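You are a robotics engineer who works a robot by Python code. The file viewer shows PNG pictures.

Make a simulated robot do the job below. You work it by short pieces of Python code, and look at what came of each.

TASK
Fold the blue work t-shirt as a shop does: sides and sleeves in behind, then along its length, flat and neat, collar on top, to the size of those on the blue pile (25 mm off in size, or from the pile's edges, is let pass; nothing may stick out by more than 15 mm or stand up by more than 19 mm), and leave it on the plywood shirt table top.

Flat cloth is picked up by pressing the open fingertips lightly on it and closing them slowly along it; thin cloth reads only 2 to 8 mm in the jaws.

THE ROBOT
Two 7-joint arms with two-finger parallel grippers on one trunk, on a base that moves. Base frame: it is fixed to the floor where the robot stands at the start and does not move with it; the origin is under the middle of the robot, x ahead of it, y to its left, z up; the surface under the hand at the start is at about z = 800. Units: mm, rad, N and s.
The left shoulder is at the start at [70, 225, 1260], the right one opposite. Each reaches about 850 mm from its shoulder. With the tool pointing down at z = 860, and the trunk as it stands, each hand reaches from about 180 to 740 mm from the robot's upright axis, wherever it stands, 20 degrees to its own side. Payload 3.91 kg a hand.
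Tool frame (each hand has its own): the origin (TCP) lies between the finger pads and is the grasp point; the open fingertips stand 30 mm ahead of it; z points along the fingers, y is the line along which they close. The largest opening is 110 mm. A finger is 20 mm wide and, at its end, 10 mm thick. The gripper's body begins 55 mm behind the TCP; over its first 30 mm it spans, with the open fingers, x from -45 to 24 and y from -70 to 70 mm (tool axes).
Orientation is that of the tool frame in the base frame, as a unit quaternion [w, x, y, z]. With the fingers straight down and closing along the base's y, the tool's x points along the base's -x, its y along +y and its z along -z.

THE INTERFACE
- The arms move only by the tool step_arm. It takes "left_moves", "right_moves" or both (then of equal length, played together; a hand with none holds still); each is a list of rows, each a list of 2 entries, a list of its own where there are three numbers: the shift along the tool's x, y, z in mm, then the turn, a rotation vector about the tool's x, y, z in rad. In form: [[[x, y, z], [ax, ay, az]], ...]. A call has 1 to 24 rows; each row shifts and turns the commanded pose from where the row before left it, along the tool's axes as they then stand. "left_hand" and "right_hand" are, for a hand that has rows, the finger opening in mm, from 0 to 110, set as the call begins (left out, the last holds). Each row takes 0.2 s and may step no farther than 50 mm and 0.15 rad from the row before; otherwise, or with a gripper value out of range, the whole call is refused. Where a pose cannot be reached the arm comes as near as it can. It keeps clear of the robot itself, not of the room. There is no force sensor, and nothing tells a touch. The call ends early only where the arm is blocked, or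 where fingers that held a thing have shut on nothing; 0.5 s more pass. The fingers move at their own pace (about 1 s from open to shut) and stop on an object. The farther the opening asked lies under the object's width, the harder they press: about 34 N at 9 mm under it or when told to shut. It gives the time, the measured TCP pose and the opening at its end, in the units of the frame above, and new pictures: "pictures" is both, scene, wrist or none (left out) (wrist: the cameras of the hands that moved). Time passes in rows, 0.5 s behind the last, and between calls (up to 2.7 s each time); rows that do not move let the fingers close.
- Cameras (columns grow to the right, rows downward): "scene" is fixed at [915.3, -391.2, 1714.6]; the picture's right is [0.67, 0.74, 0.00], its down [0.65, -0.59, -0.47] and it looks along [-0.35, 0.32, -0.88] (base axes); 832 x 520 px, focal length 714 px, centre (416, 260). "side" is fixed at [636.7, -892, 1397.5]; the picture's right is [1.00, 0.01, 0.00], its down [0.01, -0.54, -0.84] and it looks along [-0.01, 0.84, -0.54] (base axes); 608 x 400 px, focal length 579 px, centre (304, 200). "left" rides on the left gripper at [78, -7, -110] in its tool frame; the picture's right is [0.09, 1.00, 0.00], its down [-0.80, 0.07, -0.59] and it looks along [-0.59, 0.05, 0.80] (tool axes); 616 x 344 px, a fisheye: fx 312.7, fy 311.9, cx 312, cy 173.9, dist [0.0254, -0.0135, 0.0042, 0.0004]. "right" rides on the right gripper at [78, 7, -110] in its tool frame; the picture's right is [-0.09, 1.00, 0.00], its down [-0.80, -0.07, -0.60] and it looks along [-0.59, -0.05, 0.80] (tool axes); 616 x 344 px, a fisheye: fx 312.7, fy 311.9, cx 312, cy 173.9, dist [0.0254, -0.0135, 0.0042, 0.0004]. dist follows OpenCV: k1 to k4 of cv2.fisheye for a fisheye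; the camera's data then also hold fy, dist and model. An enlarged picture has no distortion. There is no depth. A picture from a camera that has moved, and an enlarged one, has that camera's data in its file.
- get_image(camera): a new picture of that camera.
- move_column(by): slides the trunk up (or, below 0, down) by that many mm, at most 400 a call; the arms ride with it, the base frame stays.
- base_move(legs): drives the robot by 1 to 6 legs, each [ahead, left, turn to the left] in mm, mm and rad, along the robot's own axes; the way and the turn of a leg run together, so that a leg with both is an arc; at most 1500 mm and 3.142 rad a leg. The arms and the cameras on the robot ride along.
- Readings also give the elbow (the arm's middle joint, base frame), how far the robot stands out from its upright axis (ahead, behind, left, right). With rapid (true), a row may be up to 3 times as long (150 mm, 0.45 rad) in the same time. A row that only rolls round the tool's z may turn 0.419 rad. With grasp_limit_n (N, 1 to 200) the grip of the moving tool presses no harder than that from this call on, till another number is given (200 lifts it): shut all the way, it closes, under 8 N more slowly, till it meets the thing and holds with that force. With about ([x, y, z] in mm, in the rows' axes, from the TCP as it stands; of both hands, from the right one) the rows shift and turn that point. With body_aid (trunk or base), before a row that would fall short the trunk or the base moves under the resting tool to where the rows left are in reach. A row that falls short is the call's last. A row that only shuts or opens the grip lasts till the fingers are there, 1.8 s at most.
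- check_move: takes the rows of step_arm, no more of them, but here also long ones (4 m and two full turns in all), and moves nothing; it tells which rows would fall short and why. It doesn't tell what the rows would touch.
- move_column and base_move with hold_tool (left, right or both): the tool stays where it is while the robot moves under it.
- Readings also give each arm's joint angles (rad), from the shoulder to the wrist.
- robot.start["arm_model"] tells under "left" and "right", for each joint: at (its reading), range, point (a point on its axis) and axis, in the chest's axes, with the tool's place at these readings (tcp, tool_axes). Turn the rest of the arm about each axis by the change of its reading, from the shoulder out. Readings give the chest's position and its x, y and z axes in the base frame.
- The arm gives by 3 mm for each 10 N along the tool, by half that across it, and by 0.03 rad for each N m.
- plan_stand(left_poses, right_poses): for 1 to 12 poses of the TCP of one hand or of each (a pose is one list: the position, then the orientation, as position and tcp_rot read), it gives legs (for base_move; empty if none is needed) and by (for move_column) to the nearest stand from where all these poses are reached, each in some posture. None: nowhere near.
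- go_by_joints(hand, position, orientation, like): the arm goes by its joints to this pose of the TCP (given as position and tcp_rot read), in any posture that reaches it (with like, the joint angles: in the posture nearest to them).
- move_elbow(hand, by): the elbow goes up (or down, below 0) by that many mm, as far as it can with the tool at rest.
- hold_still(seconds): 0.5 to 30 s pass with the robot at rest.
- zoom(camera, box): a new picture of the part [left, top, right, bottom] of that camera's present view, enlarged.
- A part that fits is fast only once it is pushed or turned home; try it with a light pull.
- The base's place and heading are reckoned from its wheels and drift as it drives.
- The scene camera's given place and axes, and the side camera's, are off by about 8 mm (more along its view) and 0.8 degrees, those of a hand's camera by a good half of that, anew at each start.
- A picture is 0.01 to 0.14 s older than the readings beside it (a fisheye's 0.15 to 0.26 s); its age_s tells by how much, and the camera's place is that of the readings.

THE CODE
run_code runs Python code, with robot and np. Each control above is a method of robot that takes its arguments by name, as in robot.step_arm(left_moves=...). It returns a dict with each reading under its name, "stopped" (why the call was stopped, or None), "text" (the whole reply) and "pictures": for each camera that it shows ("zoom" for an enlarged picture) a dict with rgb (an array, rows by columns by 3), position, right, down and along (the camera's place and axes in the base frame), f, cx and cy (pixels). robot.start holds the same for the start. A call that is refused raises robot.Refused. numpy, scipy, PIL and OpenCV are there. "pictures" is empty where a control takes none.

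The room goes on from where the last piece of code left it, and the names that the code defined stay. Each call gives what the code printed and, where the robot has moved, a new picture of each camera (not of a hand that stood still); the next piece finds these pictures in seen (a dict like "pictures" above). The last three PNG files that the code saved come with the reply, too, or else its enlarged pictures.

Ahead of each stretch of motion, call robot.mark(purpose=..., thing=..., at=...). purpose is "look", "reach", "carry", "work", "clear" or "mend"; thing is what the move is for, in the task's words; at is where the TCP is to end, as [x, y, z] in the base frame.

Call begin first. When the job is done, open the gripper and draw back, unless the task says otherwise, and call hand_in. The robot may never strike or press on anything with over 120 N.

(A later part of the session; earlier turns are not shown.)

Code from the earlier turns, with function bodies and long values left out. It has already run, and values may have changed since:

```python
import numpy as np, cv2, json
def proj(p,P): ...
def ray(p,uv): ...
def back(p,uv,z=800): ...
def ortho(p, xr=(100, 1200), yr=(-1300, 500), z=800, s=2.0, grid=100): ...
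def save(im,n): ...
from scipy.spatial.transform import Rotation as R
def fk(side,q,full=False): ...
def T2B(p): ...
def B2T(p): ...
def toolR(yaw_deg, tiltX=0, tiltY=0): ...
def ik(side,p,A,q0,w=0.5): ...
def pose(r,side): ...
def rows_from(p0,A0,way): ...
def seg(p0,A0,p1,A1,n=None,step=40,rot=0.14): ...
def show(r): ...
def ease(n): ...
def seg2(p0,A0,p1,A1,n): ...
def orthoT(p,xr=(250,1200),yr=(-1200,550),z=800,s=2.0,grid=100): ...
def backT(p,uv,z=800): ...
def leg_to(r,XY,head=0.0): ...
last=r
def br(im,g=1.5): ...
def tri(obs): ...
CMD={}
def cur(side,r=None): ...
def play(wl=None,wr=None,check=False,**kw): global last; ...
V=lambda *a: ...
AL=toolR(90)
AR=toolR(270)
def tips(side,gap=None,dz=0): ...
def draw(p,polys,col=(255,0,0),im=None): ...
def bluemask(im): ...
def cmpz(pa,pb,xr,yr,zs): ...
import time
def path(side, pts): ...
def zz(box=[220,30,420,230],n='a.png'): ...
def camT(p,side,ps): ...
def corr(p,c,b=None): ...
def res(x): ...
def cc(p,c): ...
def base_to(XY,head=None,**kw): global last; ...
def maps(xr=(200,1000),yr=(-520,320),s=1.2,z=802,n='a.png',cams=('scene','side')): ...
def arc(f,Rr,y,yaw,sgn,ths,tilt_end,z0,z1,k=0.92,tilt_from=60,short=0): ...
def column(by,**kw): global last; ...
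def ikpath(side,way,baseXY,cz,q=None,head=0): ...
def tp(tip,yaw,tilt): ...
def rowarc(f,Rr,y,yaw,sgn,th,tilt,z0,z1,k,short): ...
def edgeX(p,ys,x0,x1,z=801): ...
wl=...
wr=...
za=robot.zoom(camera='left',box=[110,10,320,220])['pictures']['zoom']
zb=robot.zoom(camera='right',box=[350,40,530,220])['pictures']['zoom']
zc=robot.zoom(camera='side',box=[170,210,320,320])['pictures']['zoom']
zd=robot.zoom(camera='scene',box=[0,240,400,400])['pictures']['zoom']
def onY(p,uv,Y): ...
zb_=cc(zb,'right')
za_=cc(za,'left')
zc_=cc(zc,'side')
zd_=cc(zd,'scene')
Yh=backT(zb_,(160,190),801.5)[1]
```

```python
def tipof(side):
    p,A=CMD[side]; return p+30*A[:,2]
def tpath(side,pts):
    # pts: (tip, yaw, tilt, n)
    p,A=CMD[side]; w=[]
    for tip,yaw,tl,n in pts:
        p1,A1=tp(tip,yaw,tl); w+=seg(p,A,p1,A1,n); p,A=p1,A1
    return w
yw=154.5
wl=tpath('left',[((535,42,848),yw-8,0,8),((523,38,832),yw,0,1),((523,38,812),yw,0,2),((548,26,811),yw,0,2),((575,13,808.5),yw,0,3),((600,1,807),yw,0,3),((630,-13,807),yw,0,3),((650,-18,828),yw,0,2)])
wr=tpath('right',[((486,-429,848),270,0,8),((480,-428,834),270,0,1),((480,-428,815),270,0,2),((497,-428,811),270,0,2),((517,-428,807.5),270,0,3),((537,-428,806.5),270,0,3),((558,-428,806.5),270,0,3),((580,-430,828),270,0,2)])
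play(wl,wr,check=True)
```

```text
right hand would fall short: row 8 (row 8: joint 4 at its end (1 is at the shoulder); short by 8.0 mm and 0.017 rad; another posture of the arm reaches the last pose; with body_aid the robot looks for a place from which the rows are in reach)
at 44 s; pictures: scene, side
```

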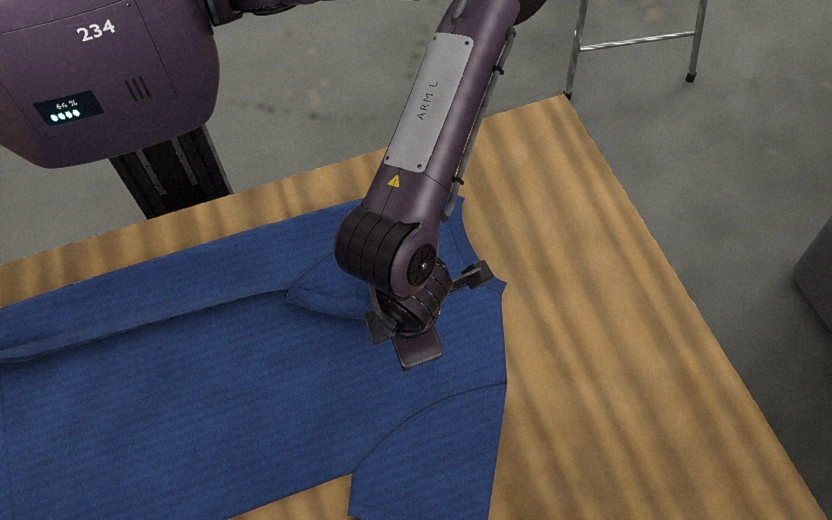

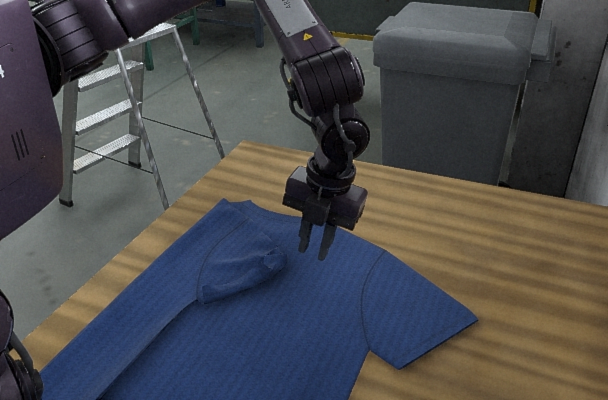

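```python
wr=tpath('right',[((486,-429,845),270,-7,8),((480,-428,834),270,-6,1),((480,-428,816),270,-4,2),((497,-428,811),270,-1,2),((517,-428,807.5),270,0,3),((537,-428,806.5),270,0,3),((558,-428,806.5),270,0,3),((580,-430,828),270,0,2)])
c=robot.check_move(left_moves=rows_from(*CMD['left'],wl),right_moves=rows_from(*CMD['right'],wr)); print(c['text'])
if 'every row' in c['text']:
    robot.mark(purpose='work',thing='smooth the near sleeve and side edge of the blue work t-shirt',at=T2B(wl[-1][0]).tolist())
    r=play(wl,wr,left_hand=78,right_hand=42)
    zc=robot.zoom(camera='side',box=[170,190,350,330])['pictures']['zoom']
    zb=robot.zoom(camera='right',box=[350,40,530,220])['pictures']['zoom']
    save(br(zc['rgb'],1.6),'a.png'); save(br(zb['rgb'],1.6),'c.png')
    M2=maps(xr=(280,950),n='b.png',z=804)
```

```text
every row is in reach
t 48.9 stopped None
left T [648.8 -17.7 858.8] yaw 154.3 z [ 0.  0. -1.] gap 77.6 q [1.923, 0.632, -2.103, 1.913, -1.178, 0.159, 2.347] elb [ 509.  214. 1229.]
right T [ 578.8 -429.7  859.1] yaw -90.0 z [-0.001 -0.002 -1.   ] gap 42.2 q [-0.834, 2.211, 0.588, 2.239, -1.045, 0.113, 1.143] elb [ 432. -634. 1265.]
base T [ 206.1 -179.4] head 0.78 chest z 1150.7 stands [490.0, 260.0, 460.0, 540.0]
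left meas-cmd [-1.2  0.3  0.8] [ 0.    0.   -0.18]
right meas-cmd [-1.2  0.3  1.1] [-0.09  0.06  0.  ]
at 49 s; pictures: scene, right, left, side, a.png, c.png, b.png
```

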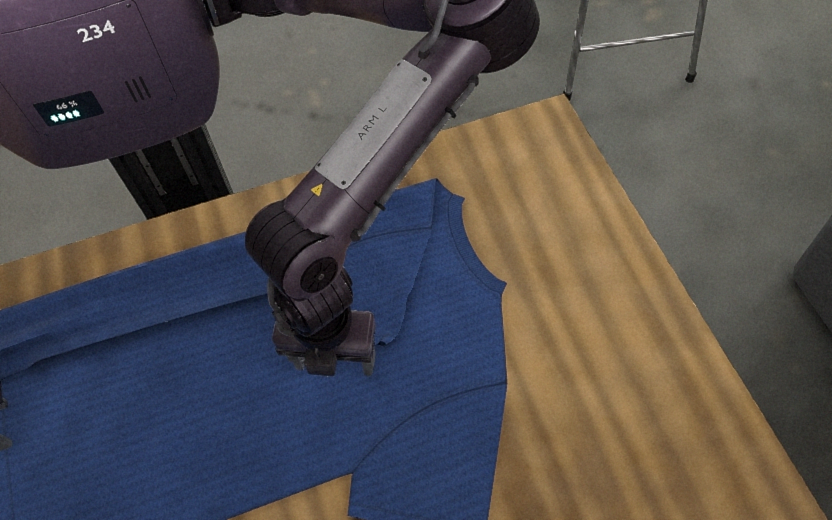

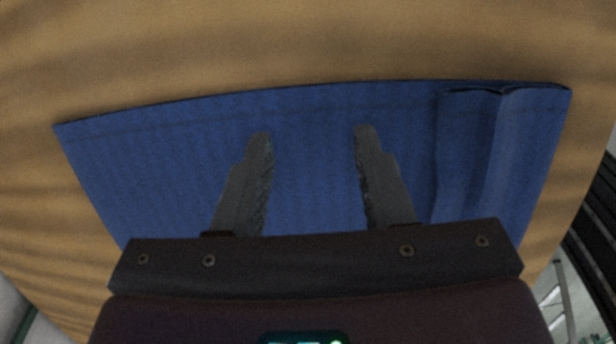

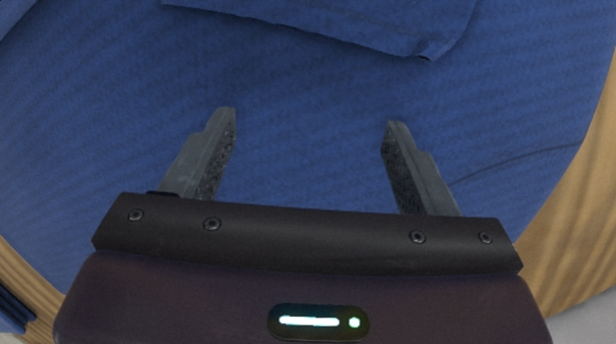

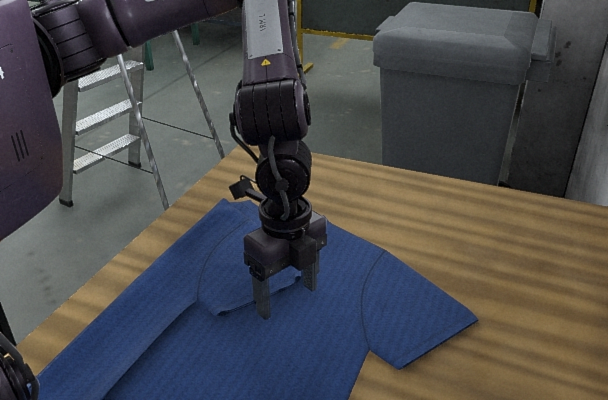

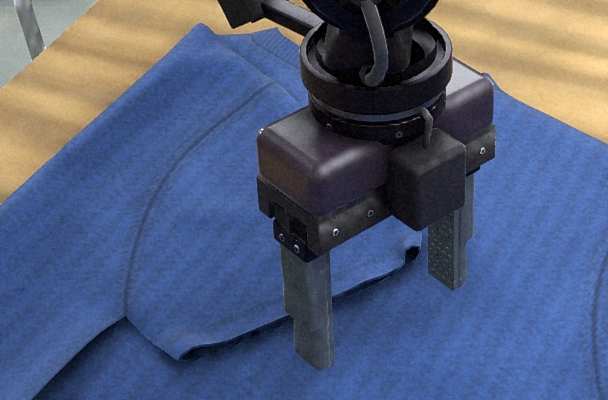

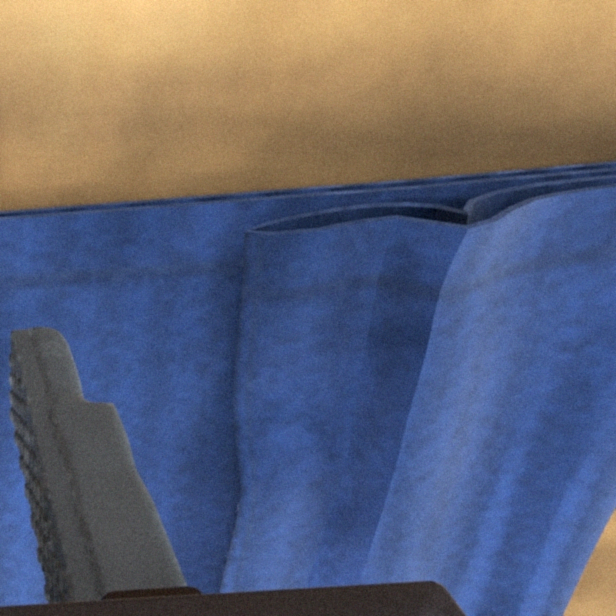

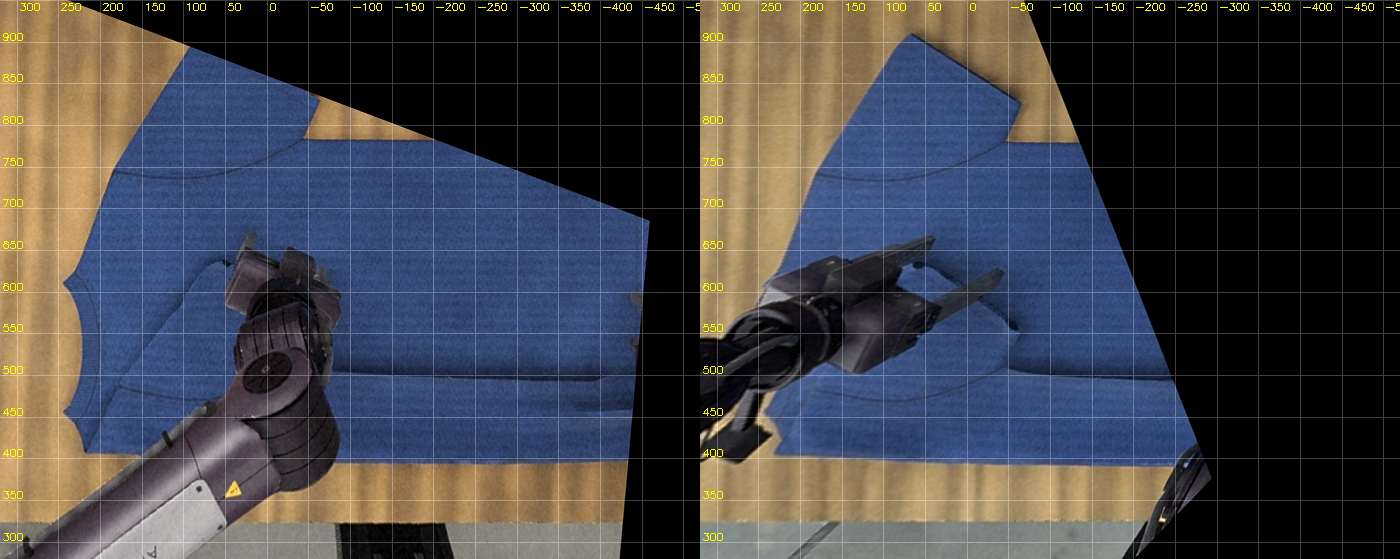

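```python
print([ (cz,bx,ikpath('left',[tp((800,70,850),90,0),tp((872,68,802),90,0)],(bx,-180),cz)[0],ikpath('right',[tp((700,-437,850),270,0),tp((749,-437,802),270,0)],(bx,-180),cz)[0]) for bx in(206,235) for cz in(1152,1120,1100)])
def segdist(a,b,c,d):
    t=np.linspace(0,1,9)[:,None]; P=a+(b-a)*t; Q=c+(d-c)*t
    return np.linalg.norm(P[:,None]-Q[None],axis=-1).min()
def links(side,q):
    t,A,P=fk(side,q,True); return [(P[1],P[3]),(P[3],P[4]),(P[4],P[5]),(P[5],t),(P[6],t+A@V(85,0,-110))]
def armdist(ql,qr): return min(segdist(*a,*b) for a in links('left',ql) for b in links('right',qr))
def lastarc(X,yaw,n=9,f=-105,Rr=300,k=0.85,tilt=30):
    w=[]
    for th in np.linspace(0,180,n):
        t=np.radians(th); A=toolR(yaw,tilt*np.clip((th-60)/120,0,1),0)
        w.append((V(X,f+Rr*np.cos(t),806+k*Rr*np.sin(t))-30*A[:,2],A))
    return w
def ikq(side,way,baseXY,cz,q,head):
    Rz=R.from_euler('z',np.radians(head)).as_matrix(); Q=[];E=[]
    for p,A in way:
        q,e=ik(side,Rz.T@(p-V(baseXY[0],baseXY[1],cz))-V(5,0,0),Rz.T@A,q); Q.append(q);E.append(int(round(e)))
    return Q,E
ql0=np.array(last['left_joint angles']); qr0=np.array(last['right_joint angles'])
t0=time.time()
for (XL,XR) in((680,430),(430,680)):
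  for bx,by,hd in((150,-105,0),(150,-20,-20),(150,-190,20),(220,-105,0)):
    for cz in(1260,1150):
        QL,EL=ikq('left',lastarc(XL,180),(bx,by),cz,ql0,hd); QR,ER=ikq('right',lastarc(XR,180),(bx,by),cz,qr0,hd)
        print(XL,XR,bx,by,hd,cz,EL,ER,[int(armdist(a,b)) for a,b in zip(QL,QR)])
print(time.time()-t0)
```

```text
[(1152, 206, [0, 0], [0, 15]), (1120, 206, [0, 0], [0, 3]), (1100, 206, [0, 0], [0, 0]), (1152, 235, [0, 0], [0, 0]), (1120, 235, [0, 0], [0, 0]), (1100, 235, [0, 0], [0, 0])]
680 430 150 -105 0 1260 [0, 0, 0, 0, 0, 44, 124, 189, 200] [379, 331, 268, 189, 109, 39, 14, 0, 0] [337, 298, 248, 180, 103, 128, 150, 188, 182]
680 430 150 -105 0 1150 [0, 0, 0, 0, 0, 57, 129, 189, 225] [347, 316, 264, 186, 98, 43, 16, 18, 0] [310, 283, 244, 186, 107, 130, 143, 178, 206]
680 430 150 -20 -20 1260 [0, 0, 0, 0, 0, 11, 93, 160, 171] [379, 325, 255, 166, 56, 0, 0, 0, 17] [369, 334, 286, 232, 174, 160, 153, 179, 189]
680 430 150 -20 -20 1150 [0, 0, 0, 0, 0, 28, 100, 158, 196] [341, 304, 247, 164, 53, 0, 0, 0, 0] [345, 319, 283, 232, 178, 150, 152, 175, 196]
680 430 150 -190 20 1260 [0, 0, 0, 0, 10, 82, 159, 221, 216] [374, 332, 278, 213, 164, 102, 76, 10, 0] [289, 249, 199, 125, 41, 109, 146, 192, 164]
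680 430 150 -190 20 1150 [0, 0, 0, 0, 26, 89, 160, 221, 256] [346, 318, 269, 204, 150, 107, 83, 57, 0] [261, 236, 199, 125, 42, 133, 123, 212, 205]
680 430 220 -105 0 1260 [0, 0, 0, 0, 0, 21, 107, 175, 179] [386, 341, 284, 217, 149, 91, 65, 0, 0] [328, 291, 245, 165, 123, 78, 154, 199, 180]
680 430 220 -105 0 1150 [0, 0, 0, 0, 0, 32, 110, 174, 213] [356, 330, 285, 214, 137, 78, 72, 30, 0] [303, 277, 233, 171, 94, 113, 138, 210, 218]
430 680 150 -105 0 1260 [0, 0, 21, 71, 111, 102, 143, 185, 204] [401, 348, 277, 189, 89, 6, 0, 0, 58] [345, 320, 266, 223, 87, 86, 121, 184, 212]
430 680 150 -105 0 1150 [0, 21, 21, 55, 74, 65, 133, 195, 222] [363, 323, 264, 187, 96, 14, 0, 0, 0] [333, 306, 262, 204, 106, 120, 143, 178, 212]
430 680 150 -20 -20 1260 [0, 44, 84, 132, 156, 125, 144, 171, 189] [447, 396, 328, 248, 163, 98, 71, 89, 146] [330, 292, 250, 234, 68, 36, 69, 116, 147]
430 680 150 -20 -20 1150 [50, 90, 87, 115, 106, 90, 140, 186, 207] [409, 370, 314, 244, 165, 100, 62, 56, 85] [312, 246, 234, 220, 88, 73, 93, 122, 142]
430 680 150 -190 20 1260 [0, 0, 0, 0, 46, 63, 131, 188, 121] [354, 300, 227, 136, 25, 0, 0, 0, 0] [354, 333, 280, 212, 137, 121, 163, 221, 241]
430 680 150 -190 20 1150 [0, 0, 0, 0, 18, 28, 114, 193, 228] [315, 275, 214, 133, 35, 0, 0, 0, 0] [343, 323, 270, 202, 146, 146, 147, 183, 220]
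430 680 220 -105 0 1260 [0, 36, 78, 108, 157, 146, 178, 204, 135] [387, 335, 263, 172, 64, 0, 0, 0, 27] [359, 329, 248, 235, 68, 60, 94, 166, 213]
430 680 220 -105 0 1150 [36, 79, 78, 89, 108, 98, 163, 222, 241] [350, 311, 251, 170, 69, 0, 0, 0, 0] [345, 291, 249, 242, 105, 121, 132, 160, 194]
6.013267755508423
at 49 s; pictures: none, as the robot has not moved
```

```python
ps,pd=M2['scene'],M2['side']
for z in(860,900,940,980): print(z,backT(ps,[(60,167),(110,158),(190,128)],z).round(0).tolist(),backT(pd,[(2,237),(30,218),(55,198)],z).round(0).tolist())
pr=cc(seen['right'],'right'); pl=cc(seen['left'],'left')
zr=cc(robot.zoom(camera='right',box=[30,80,130,180])['pictures']['zoom'],'right'); save(br(zr['rgb']),'a.png')
print('far hem corner',backT(pr,(54,125),801.5),'near',backT(pr,(571,88),804))
zs=cc(robot.zoom(camera='side',box=[350,230,500,380])['pictures']['zoom'],'side'); 
save(br(orthoT(zs,(720,940),(-90,210),802,0.4,20)),'b.png')
print(edgeX(ps,[200,150,50,0,-100,-200,-300,-400],360,430,805),edgeX(ps,[-70,-120,-170],760,795,802),edgeX(pl,[-100,-200,-300],740,820,802))
```

```text
860 [[229.0, -304.0, 860.0], [239.0, -233.0, 860.0], [225.0, -111.0, 860.0]] [[182.0, -80.0, 860.0], [183.0, -21.0, 860.0], [176.0, 45.0, 860.0]]
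900 [[265.0, -292.0, 900.0], [274.0, -224.0, 900.0], [262.0, -107.0, 900.0]] [[237.0, -119.0, 900.0], [238.0, -64.0, 900.0], [232.0, -4.0, 900.0]]
940 [[301.0, -279.0, 940.0], [310.0, -214.0, 940.0], [298.0, -104.0, 940.0]] [[292.0, -158.0, 940.0], [292.0, -108.0, 940.0], [287.0, -52.0, 940.0]]
980 [[337.0, -266.0, 980.0], [345.0, -205.0, 980.0], [334.0, -100.0, 980.0]] [[347.0, -197.0, 980.0], [347.0, -151.0, 980.0], [342.0, -100.0, 980.0]]
far hem corner [ 774.91550946 -456.25260619  801.5       ] near [ 395.36738132 -452.50183138  804.        ]
[407.5, 407.0, 363.0, 424.5, 396.5, 395.5, 396.0, 397.5] [782.0, 782.0, 781.5] [782.5, 763.0, 768.0]
at 49 s; pictures: a.png, b.png
```

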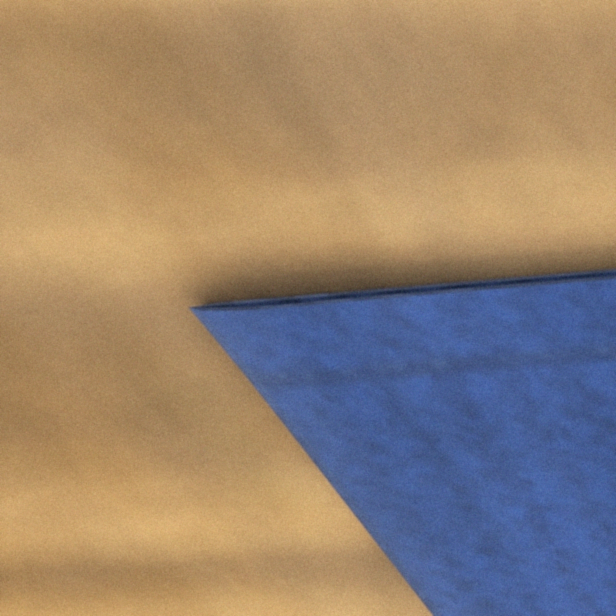

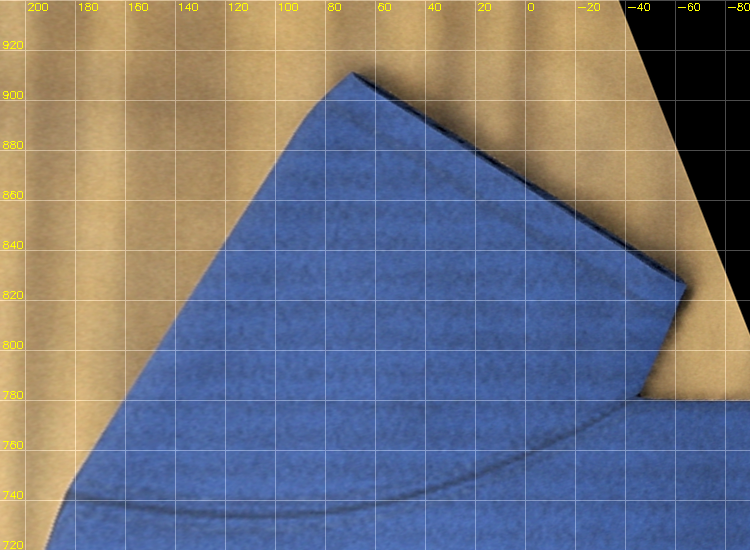

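```python
wl=seg2(*CMD['left'],V(872,68,900),AL,9); wr=seg2(*CMD['right'],V(746,-438,900),AR,9)
c=robot.check_move(left_moves=rows_from(*CMD['left'],wl),right_moves=rows_from(*CMD['right'],wr)); print(c['text'])
if 'every row' in c['text']:
    robot.mark(purpose='reach',thing='far sleeve tip and hem corner of the blue work t-shirt',at=T2B([872,68,832]).tolist())
    r=play(wl,wr,left_hand=42,right_hand=42)
    r=column(-45)
    def landing(n='a.png',z=802.3):
        ims=[]
        for s in('left','right'):
            p=cc(robot.zoom(camera=s,box=[200,20,420,240])['pictures']['zoom'],s)
            dz=last[s+'_position'][2]-30-z
            ims.append(draw(p,tips(s,dz=dz),(0,255,0),draw(p,tips(s),im=br(p['rgb'],1.3))))
        save(np.hstack(ims),n)
    landing()
```

```text
every row is in reach
Traceback (most recent call last):
  File "code33", line 6, in <module>
    r=play(wl,wr,left_hand=42,right_hand=42)
  File "code12", line 13, in play
    r=robot.step_arm(**a,**kw); last=r
Refused: row 4 steps farther than a row can; nothing moved
at 49 s; pictures: scene, side
```

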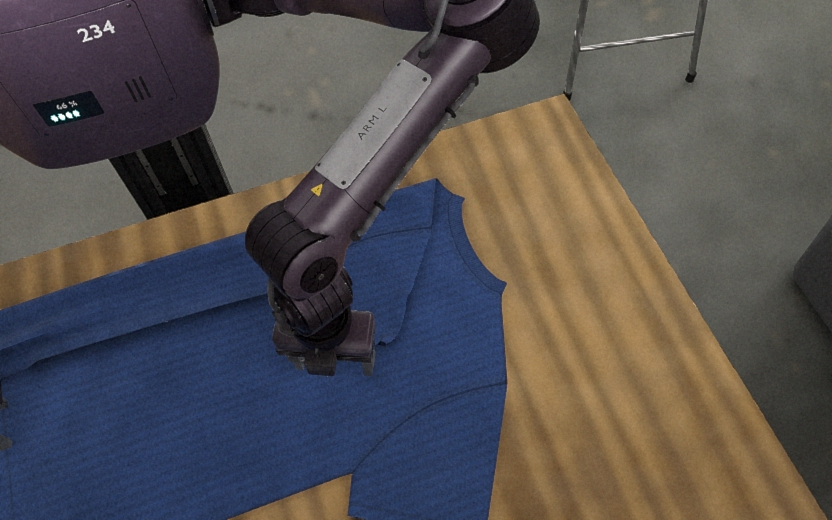

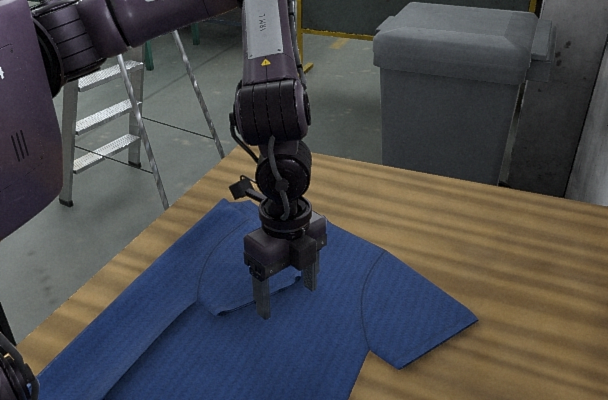

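```python
wl=seg2(*CMD['left'],V(872,68,900),AL,11); wr=seg2(*CMD['right'],V(746,-438,900),AR,11)
robot.mark(purpose='reach',thing='far sleeve tip and hem corner of the blue work t-shirt',at=T2B([872,68,832]).tolist())
r=play(wl,wr,left_hand=42,right_hand=42)
r=column(-45)
def landing(n='a.png',z=802.3):
    ims=[]
    for s in('left','right'):
        p=cc(robot.zoom(camera=s,box=[200,20,420,240])['pictures']['zoom'],s)
        dz=last[s+'_position'][2]-30-z
        ims.append(draw(p,tips(s,dz=dz),(0,255,0),draw(p,tips(s),im=br(p['rgb'],1.3))))
    save(np.hstack(ims),n)
landing()
```

```text
t 52.2 stopped None
left T [872.   68.5 900.9] yaw 90.0 z [-0.004 -0.002 -1.   ] gap 41.6 q [1.801, 0.14, -2.463, 0.637, -1.183, 0.815, 0.543] elb [ 565.   80. 1204.]
right T [ 744.8 -437.6  901. ] yaw -90.0 z [-0.001 -0.002 -1.   ] gap 42.2 q [-0.958, 2.543, 0.658, 1.609, -1.018, 0.471, 0.927] elb [ 497. -558. 1285.]
base T [ 206.1 -179.4] head 0.78 chest z 1150.8 stands [730.0, 260.0, 340.0, 460.0]
left meas-cmd [0.  0.5 0.9] [-0.12  0.22  0.  ]
right meas-cmd [-1.2  0.4  1. ] [-0.09  0.06  0.  ]
t 53.4 stopped None
left T [871.1  68.5 856. ] yaw 90.0 z [-0.004 -0.002 -1.   ] gap 41.6 q [1.808, 0.141, -2.47, 0.649, -1.171, 0.82, 0.555] elb [ 564.   81. 1161.]
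right T [ 744.5 -437.5  857.1] yaw -90.0 z [-0.001 -0.002 -1.   ] gap 42.2 q [-0.967, 2.532, 0.681, 1.606, -1.038, 0.461, 0.916] elb [ 497. -560. 1237.]
base T [ 206.1 -179.4] head 0.78 chest z 1105.7 stands [730.0, 260.0, 340.0, 470.0]
at 53 s; pictures: scene, right, left, side, a.png
```

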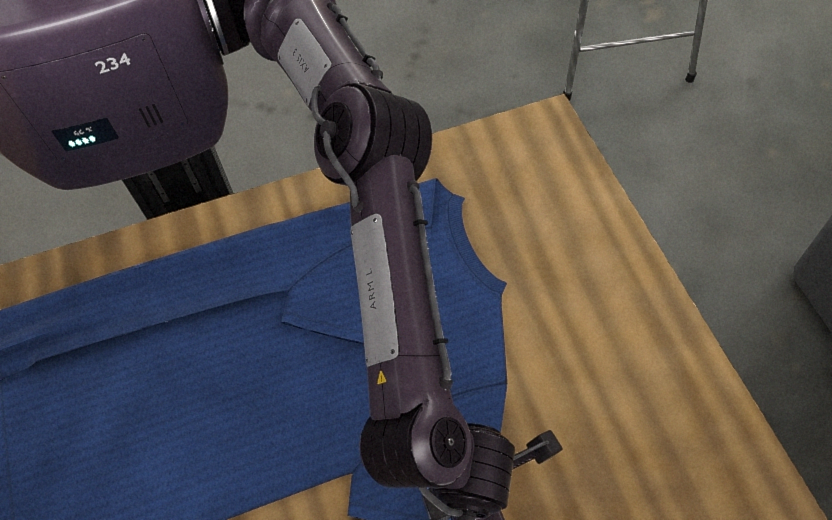

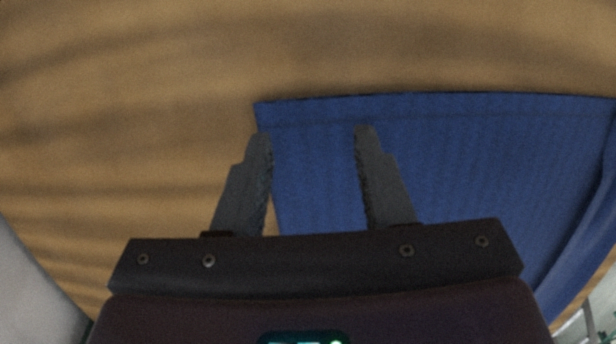

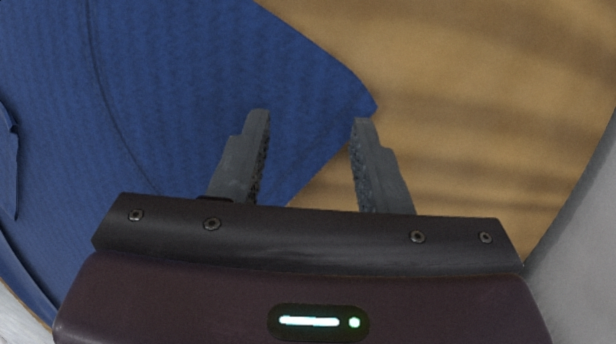

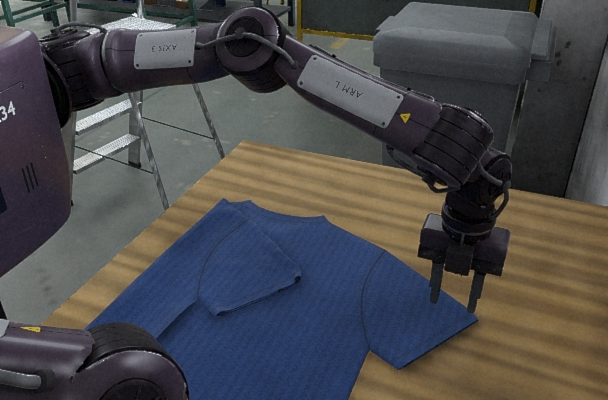

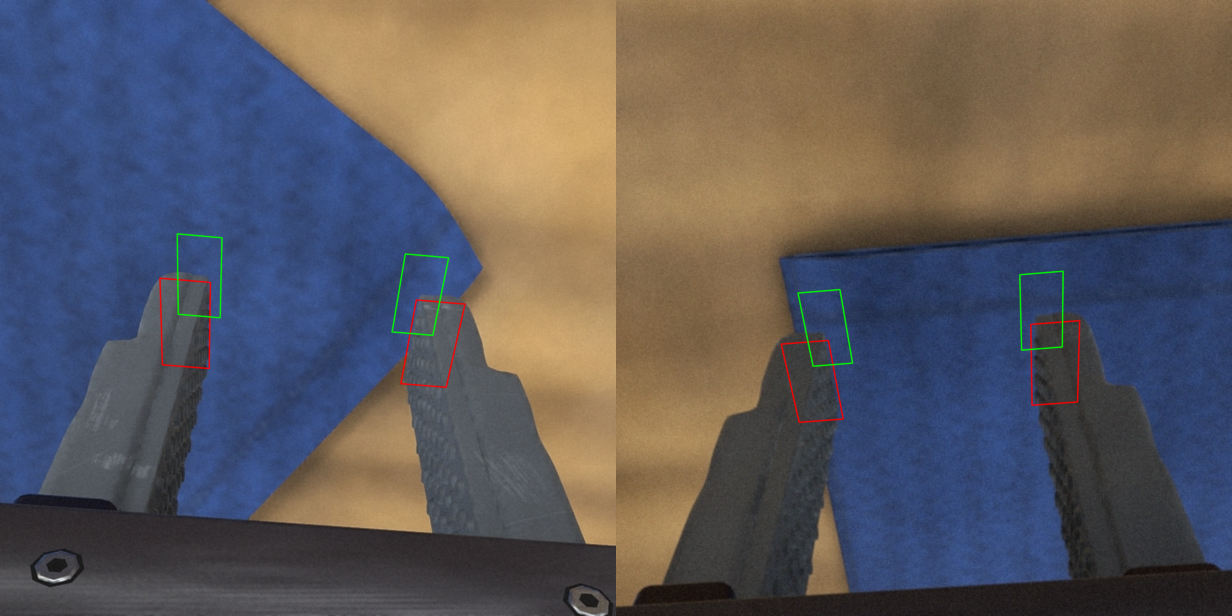

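```python
wl=path('left',[((872,70,838),None,2),((872,70,830),None,2)]); wr=path('right',[((745,-441,838),None,2),((745,-441,830),None,2)])
r=play(wl,wr)
zl,zr_=last['left_position'][2],last['right_position'][2]
if 831<zl<834.5 and 831<zr_<834.5:
    robot.mark(purpose='work',thing='pinch the far side of the blue work t-shirt',at=T2B([872,70,832]).tolist())
    r=play([CMD['left']]*2,[CMD['right']]*2,left_hand=0,right_hand=0,grasp_limit_n=6)
zz()
M2=maps(xr=(330,980),n='b.png',z=803)
```

```text
t 54.5 stopped None
left T [871.9  69.6 832.7] yaw 89.9 z [ 0.002 -0.001 -1.   ] gap 41.6 q [1.756, 0.141, -2.463, 0.625, -1.136, 0.794, 0.569] elb [ 567.   81. 1146.]
right T [ 745.6 -440.8  832.4] yaw -90.0 z [-0.001 -0.002 -1.   ] gap 42.2 q [-1.023, 2.538, 0.667, 1.583, -0.993, 0.431, 0.918] elb [ 504. -560. 1225.]
base T [ 206.1 -179.4] head 0.78 chest z 1106.1 stands [730.0, 260.0, 340.0, 470.0]
left meas-cmd [-0.1 -0.4  2.7] [ 0.06 -0.32 -0.09]
right meas-cmd [0.6 0.2 2.4] [0. 0. 0.]
t 58.6 stopped None
left T [871.8  69.9 832.6] yaw 90.2 z [ 0.005 -0.003 -1.   ] gap 4.4 q [1.756, 0.145, -2.454, 0.628, -1.138, 0.785, 0.569] elb [ 567.   82. 1146.]
right T [ 746.  -440.4  832.5] yaw -89.8 z [-0.001 -0.002 -1.   ] gap 7.0 q [-1.025, 2.539, 0.665, 1.58, -0.991, 0.435, 0.915] elb [ 505. -559. 1225.]
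base T [ 206.  -179.3] head 0.78 chest z 1105.8 stands [730.0, 260.0, 340.0, 460.0]
left meas-cmd [-0.2 -0.1  2.6] [-0.07 -0.51  0.16]
right meas-cmd [1.  0.6 2.5] [0.   0.   0.16]
at 59 s; pictures: scene, right, left, side, a.png, b.png
```

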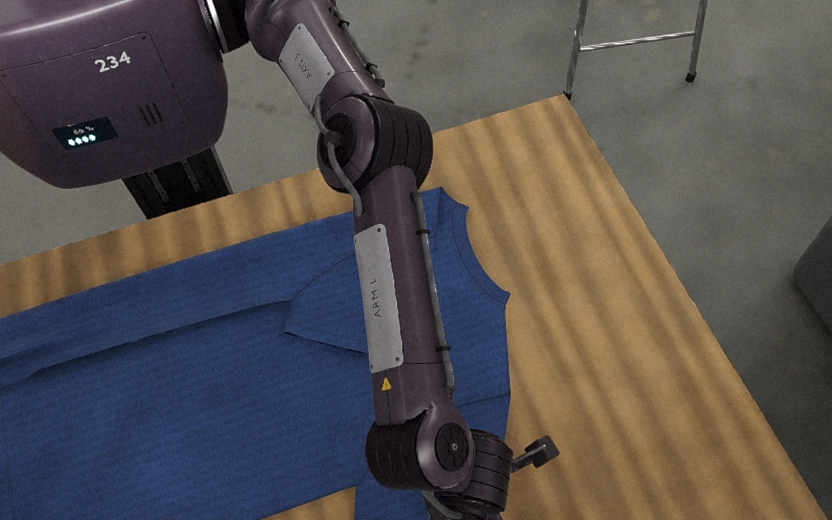

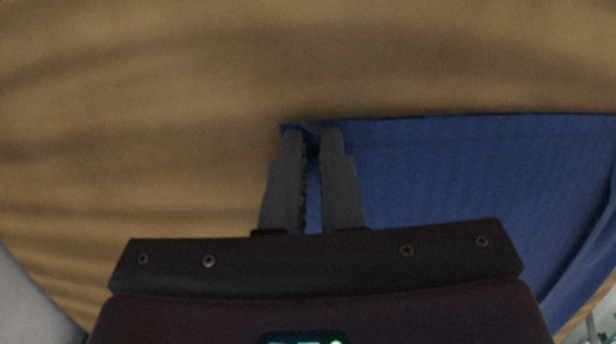

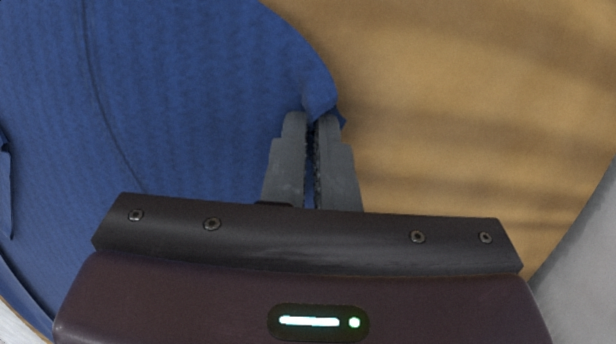

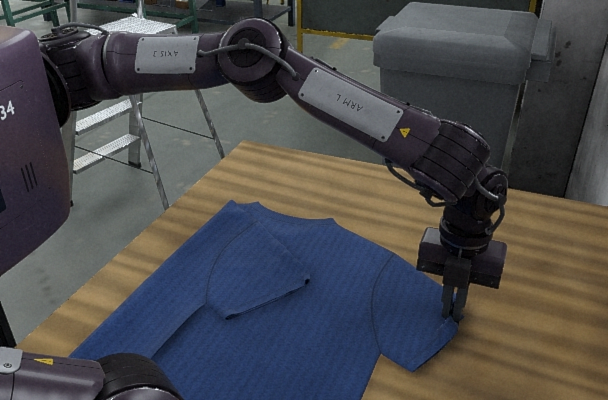

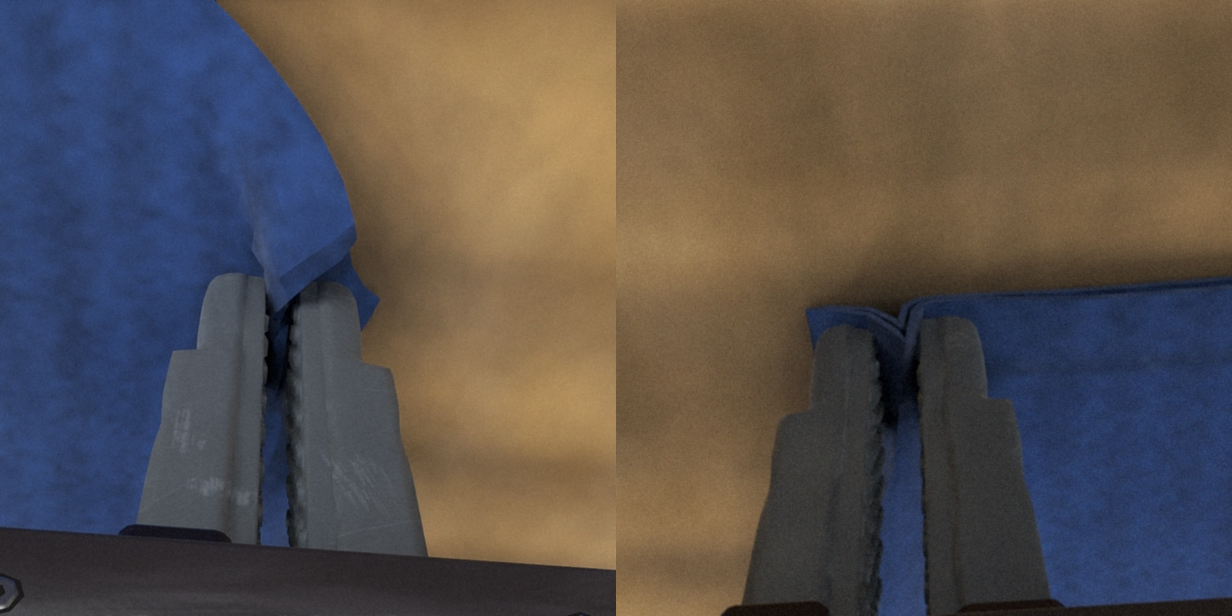

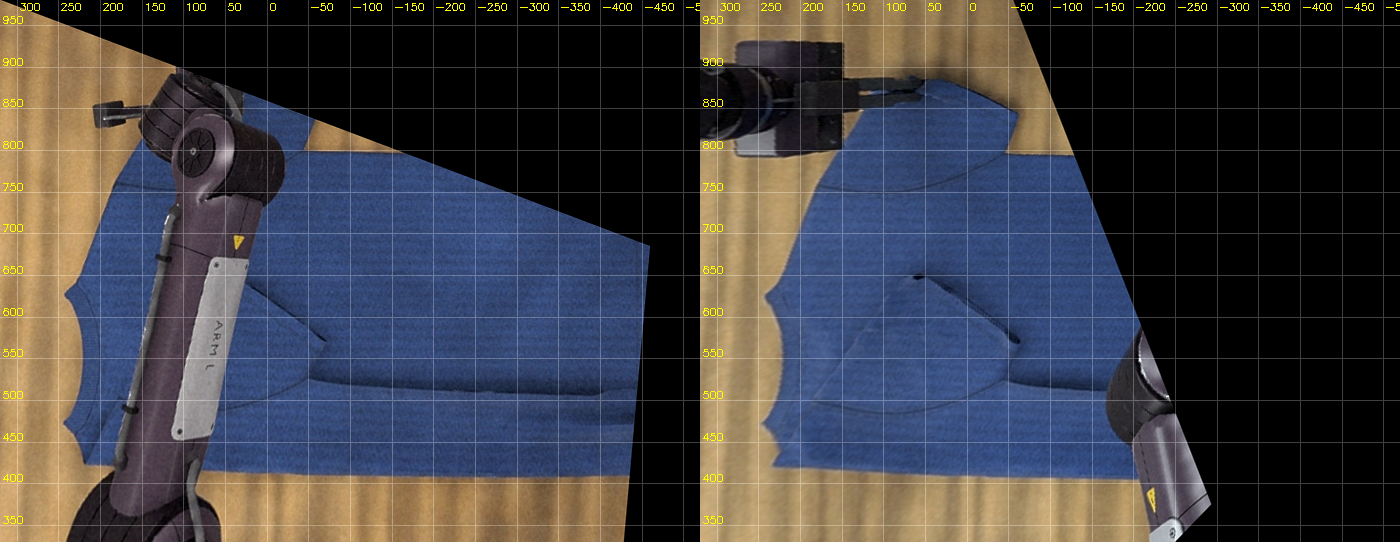

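```python
def rowarc2(x0,x1,y0,y1,yaw,th,tilt,z0,z1,k):
    t=np.radians(th); u=th/180; f=(x0+x1)/2; Rr=(x0-x1)/2
    return tp((f+Rr*np.cos(t),y0+(y1-y0)*u,z0+(z1-z0)*u+(k*abs(Rr)-(z0+z1)/2+806)*np.sin(t)),yaw,tilt)
thA=[4,10,18,28,39,51,64,77,90,103,116,128]
tlA=[0,0,0,0,1,3,5,8,11,14,17,20]
wl=[rowarc2(871,548,70,73,90,th,tl,803,818,0.9) for th,tl in zip(thA,tlA)]
wr=[rowarc2(745,640,-441,-442,270,th,tl*1.2,803,819,0.98) for th,tl in zip(thA,tlA)]
c=robot.check_move(left_moves=rows_from(*CMD['left'],wl),right_moves=rows_from(*CMD['right'],wr)); print(c['text'])
print([w[0].round(0).tolist() for w in wl])
if 'every row' in c['text']:
    robot.mark(purpose='work',thing='fold the far side and sleeve of the blue work t-shirt in',at=T2B([535,73,844]).tolist())
    r=play(wl,wr,grasp_limit_n=20)
    M2=maps(xr=(330,900),n='b.png',z=806)
```

```text
every row is in reach
[[871.0, 70.0, 843.0], [869.0, 70.0, 858.0], [863.0, 70.0, 878.0], [852.0, 70.0, 901.0], [834.0, 71.0, 925.0], [810.0, 71.0, 947.0], [778.0, 71.0, 965.0], [742.0, 71.0, 976.0], [704.0, 72.0, 981.0], [666.0, 72.0, 978.0], [630.0, 72.0, 968.0], [600.0, 72.0, 953.0]]
t 62.3 stopped None
left T [599.2  71.3 951.8] yaw 89.9 z [ 0.345  0.005 -0.939] gap 3.6 q [2.456, 1.166, -2.121, 2.412, -1.384, 0.091, 1.183] elb [ 360.  318. 1204.]
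right T [ 648.1 -441.4  877.2] yaw -89.9 z [ 0.412  0.003 -0.911] gap 4.4 q [-0.623, 2.053, 0.553, 2.309, -1.005, -0.175, 1.059] elb [ 381. -663. 1217.]
base T [ 206.1 -179.4] head 0.78 chest z 1106.4 stands [470.0, 260.0, 560.0, 560.0]
left meas-cmd [-0.7 -0.8 -1. ] [ 0.34 -0.16 -0.11]
right meas-cmd [ 0.1  0.3 -1.2] [ 0.15 -0.3   0.13]
at 63 s; pictures: scene, right, left, side, b.png
```

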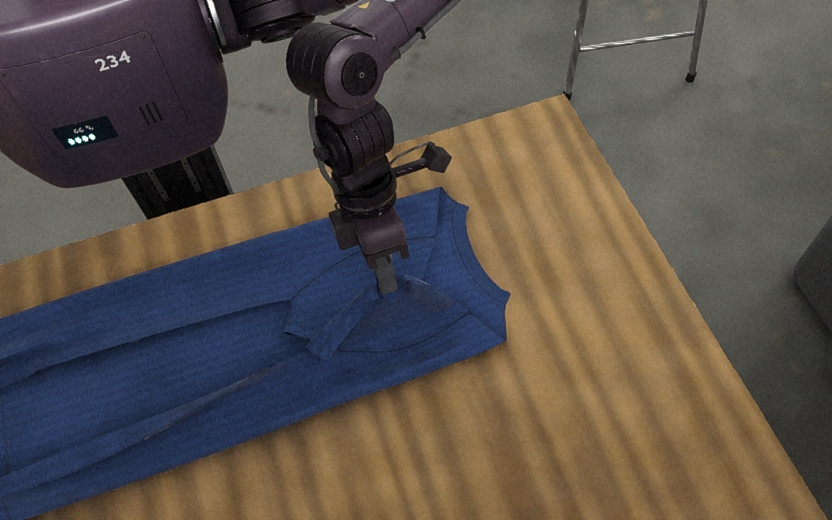

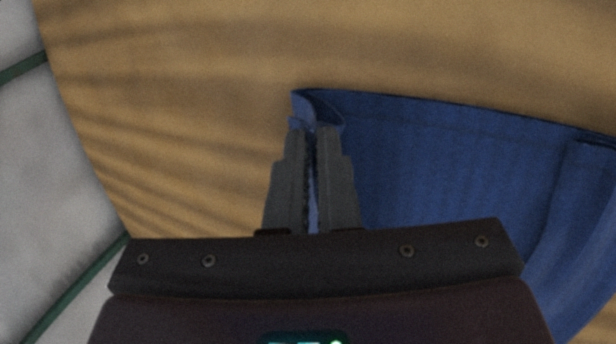

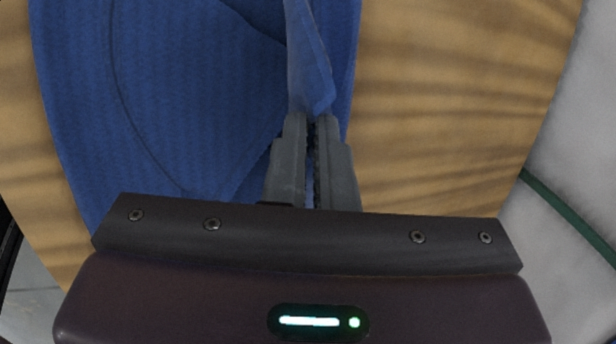

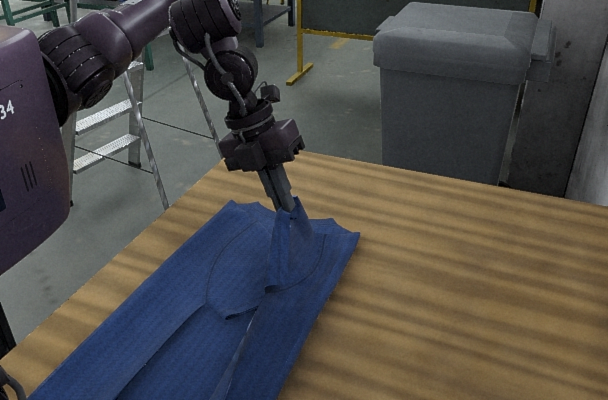

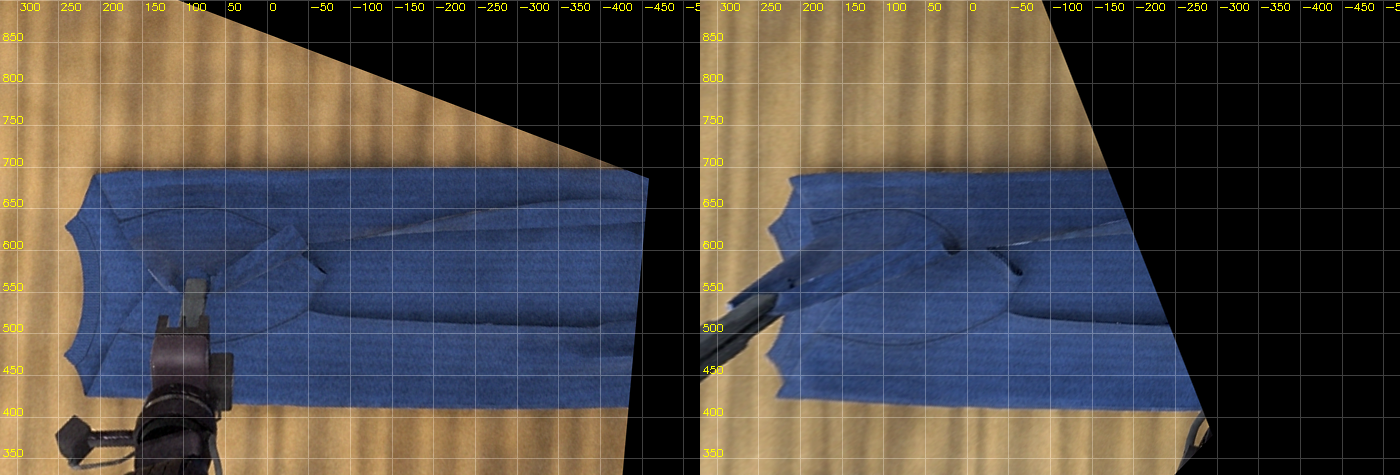

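```python
r=base_to((105,-180),hold_tool='both')
tl0=tipof('left'); tr0=tipof('right'); print(tl0,tr0)
wl=[tp(t,90,tl) for t,tl in[((590,72,909),22),((572,72.5,890),24),((558,73,870),26),((549,73,850),28),((544,73,833),29),((542,73,821),30)]]
wr=[tp(t,270,tl) for t,tl in[((653,-442,845),27),((646,-442,839),30),((640,-442,833),32),((636,-442,828),34),((633,-442,823),35),((632,-442,820),36)]]
c=robot.check_move(left_moves=rows_from(*CMD['left'],wl),right_moves=rows_from(*CMD['right'],wr)); print(c['text'])
if 'every row' in c['text'] and abs(tl0[0]-609)<14:
    r=play(wl,wr)
    M2=maps(xr=(330,800),n='b.png',z=805)
    zz(box=[170,20,450,230])
    Y=[200,150,50,0,-100,-200,-300,-400]
    print(edgeX(M2['scene'],Y,385,440,805),edgeX(M2['scene'],Y,660,715,805))
```

```text
leg [-101.051    0.772    0.   ]
t 65.5 stopped None
left T [600.2  72.4 950.9] yaw 90.0 z [ 0.345  0.005 -0.939] gap 3.6 q [2.311, 0.948, -2.142, 2.032, -1.246, 0.087, 1.019] elb [ 312.  283. 1226.]
right T [ 648.9 -440.2  877.3] yaw -89.7 z [ 0.412  0.004 -0.911] gap 4.4 q [-0.813, 2.297, 0.634, 1.946, -0.859, -0.03, 0.998] elb [ 343. -616. 1238.]
base T [ 103.5 -184.5] head 1.35 chest z 1106.3 stands [570.0, 260.0, 540.0, 520.0]
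[610.57891216  72.55557144 922.73965492] [ 661.23165092 -440.054145    849.96034124]
every row is in reach
t 68.2 stopped None
left T [526.7  72.9 846.9] yaw 89.9 z [ 0.504 -0.002 -0.864] gap 3.6 q [2.011, 1.25, -2.145, 2.381, -1.091, -0.478, 1.004] elb [ 270.  328. 1143.]
right T [ 614.8 -441.9  844.1] yaw -89.9 z [ 0.587  0.    -0.809] gap 4.4 q [-0.824, 2.131, 0.52, 2.166, -0.693, -0.422, 0.937] elb [ 316. -649. 1207.]
base T [ 103.5 -184.5] head 1.35 chest z 1105.5 stands [540.0, 260.0, 580.0, 550.0]
left meas-cmd [-0.3 -0.1 -0.1] [-0.13 -0.24 -0.05]
right meas-cmd [ 0.4  0.1 -0.2] [-0.04  0.04  0.09]
[424.0, 422.0, 394.0, 414.5, 412.0, 410.5, 410.0, 411.0] [691.5, 694.5, 693.0, 691.0, 691.0, 689.5, 688.5, 687.0]
at 68 s; pictures: scene, right, left, side, b.png, a.png
```

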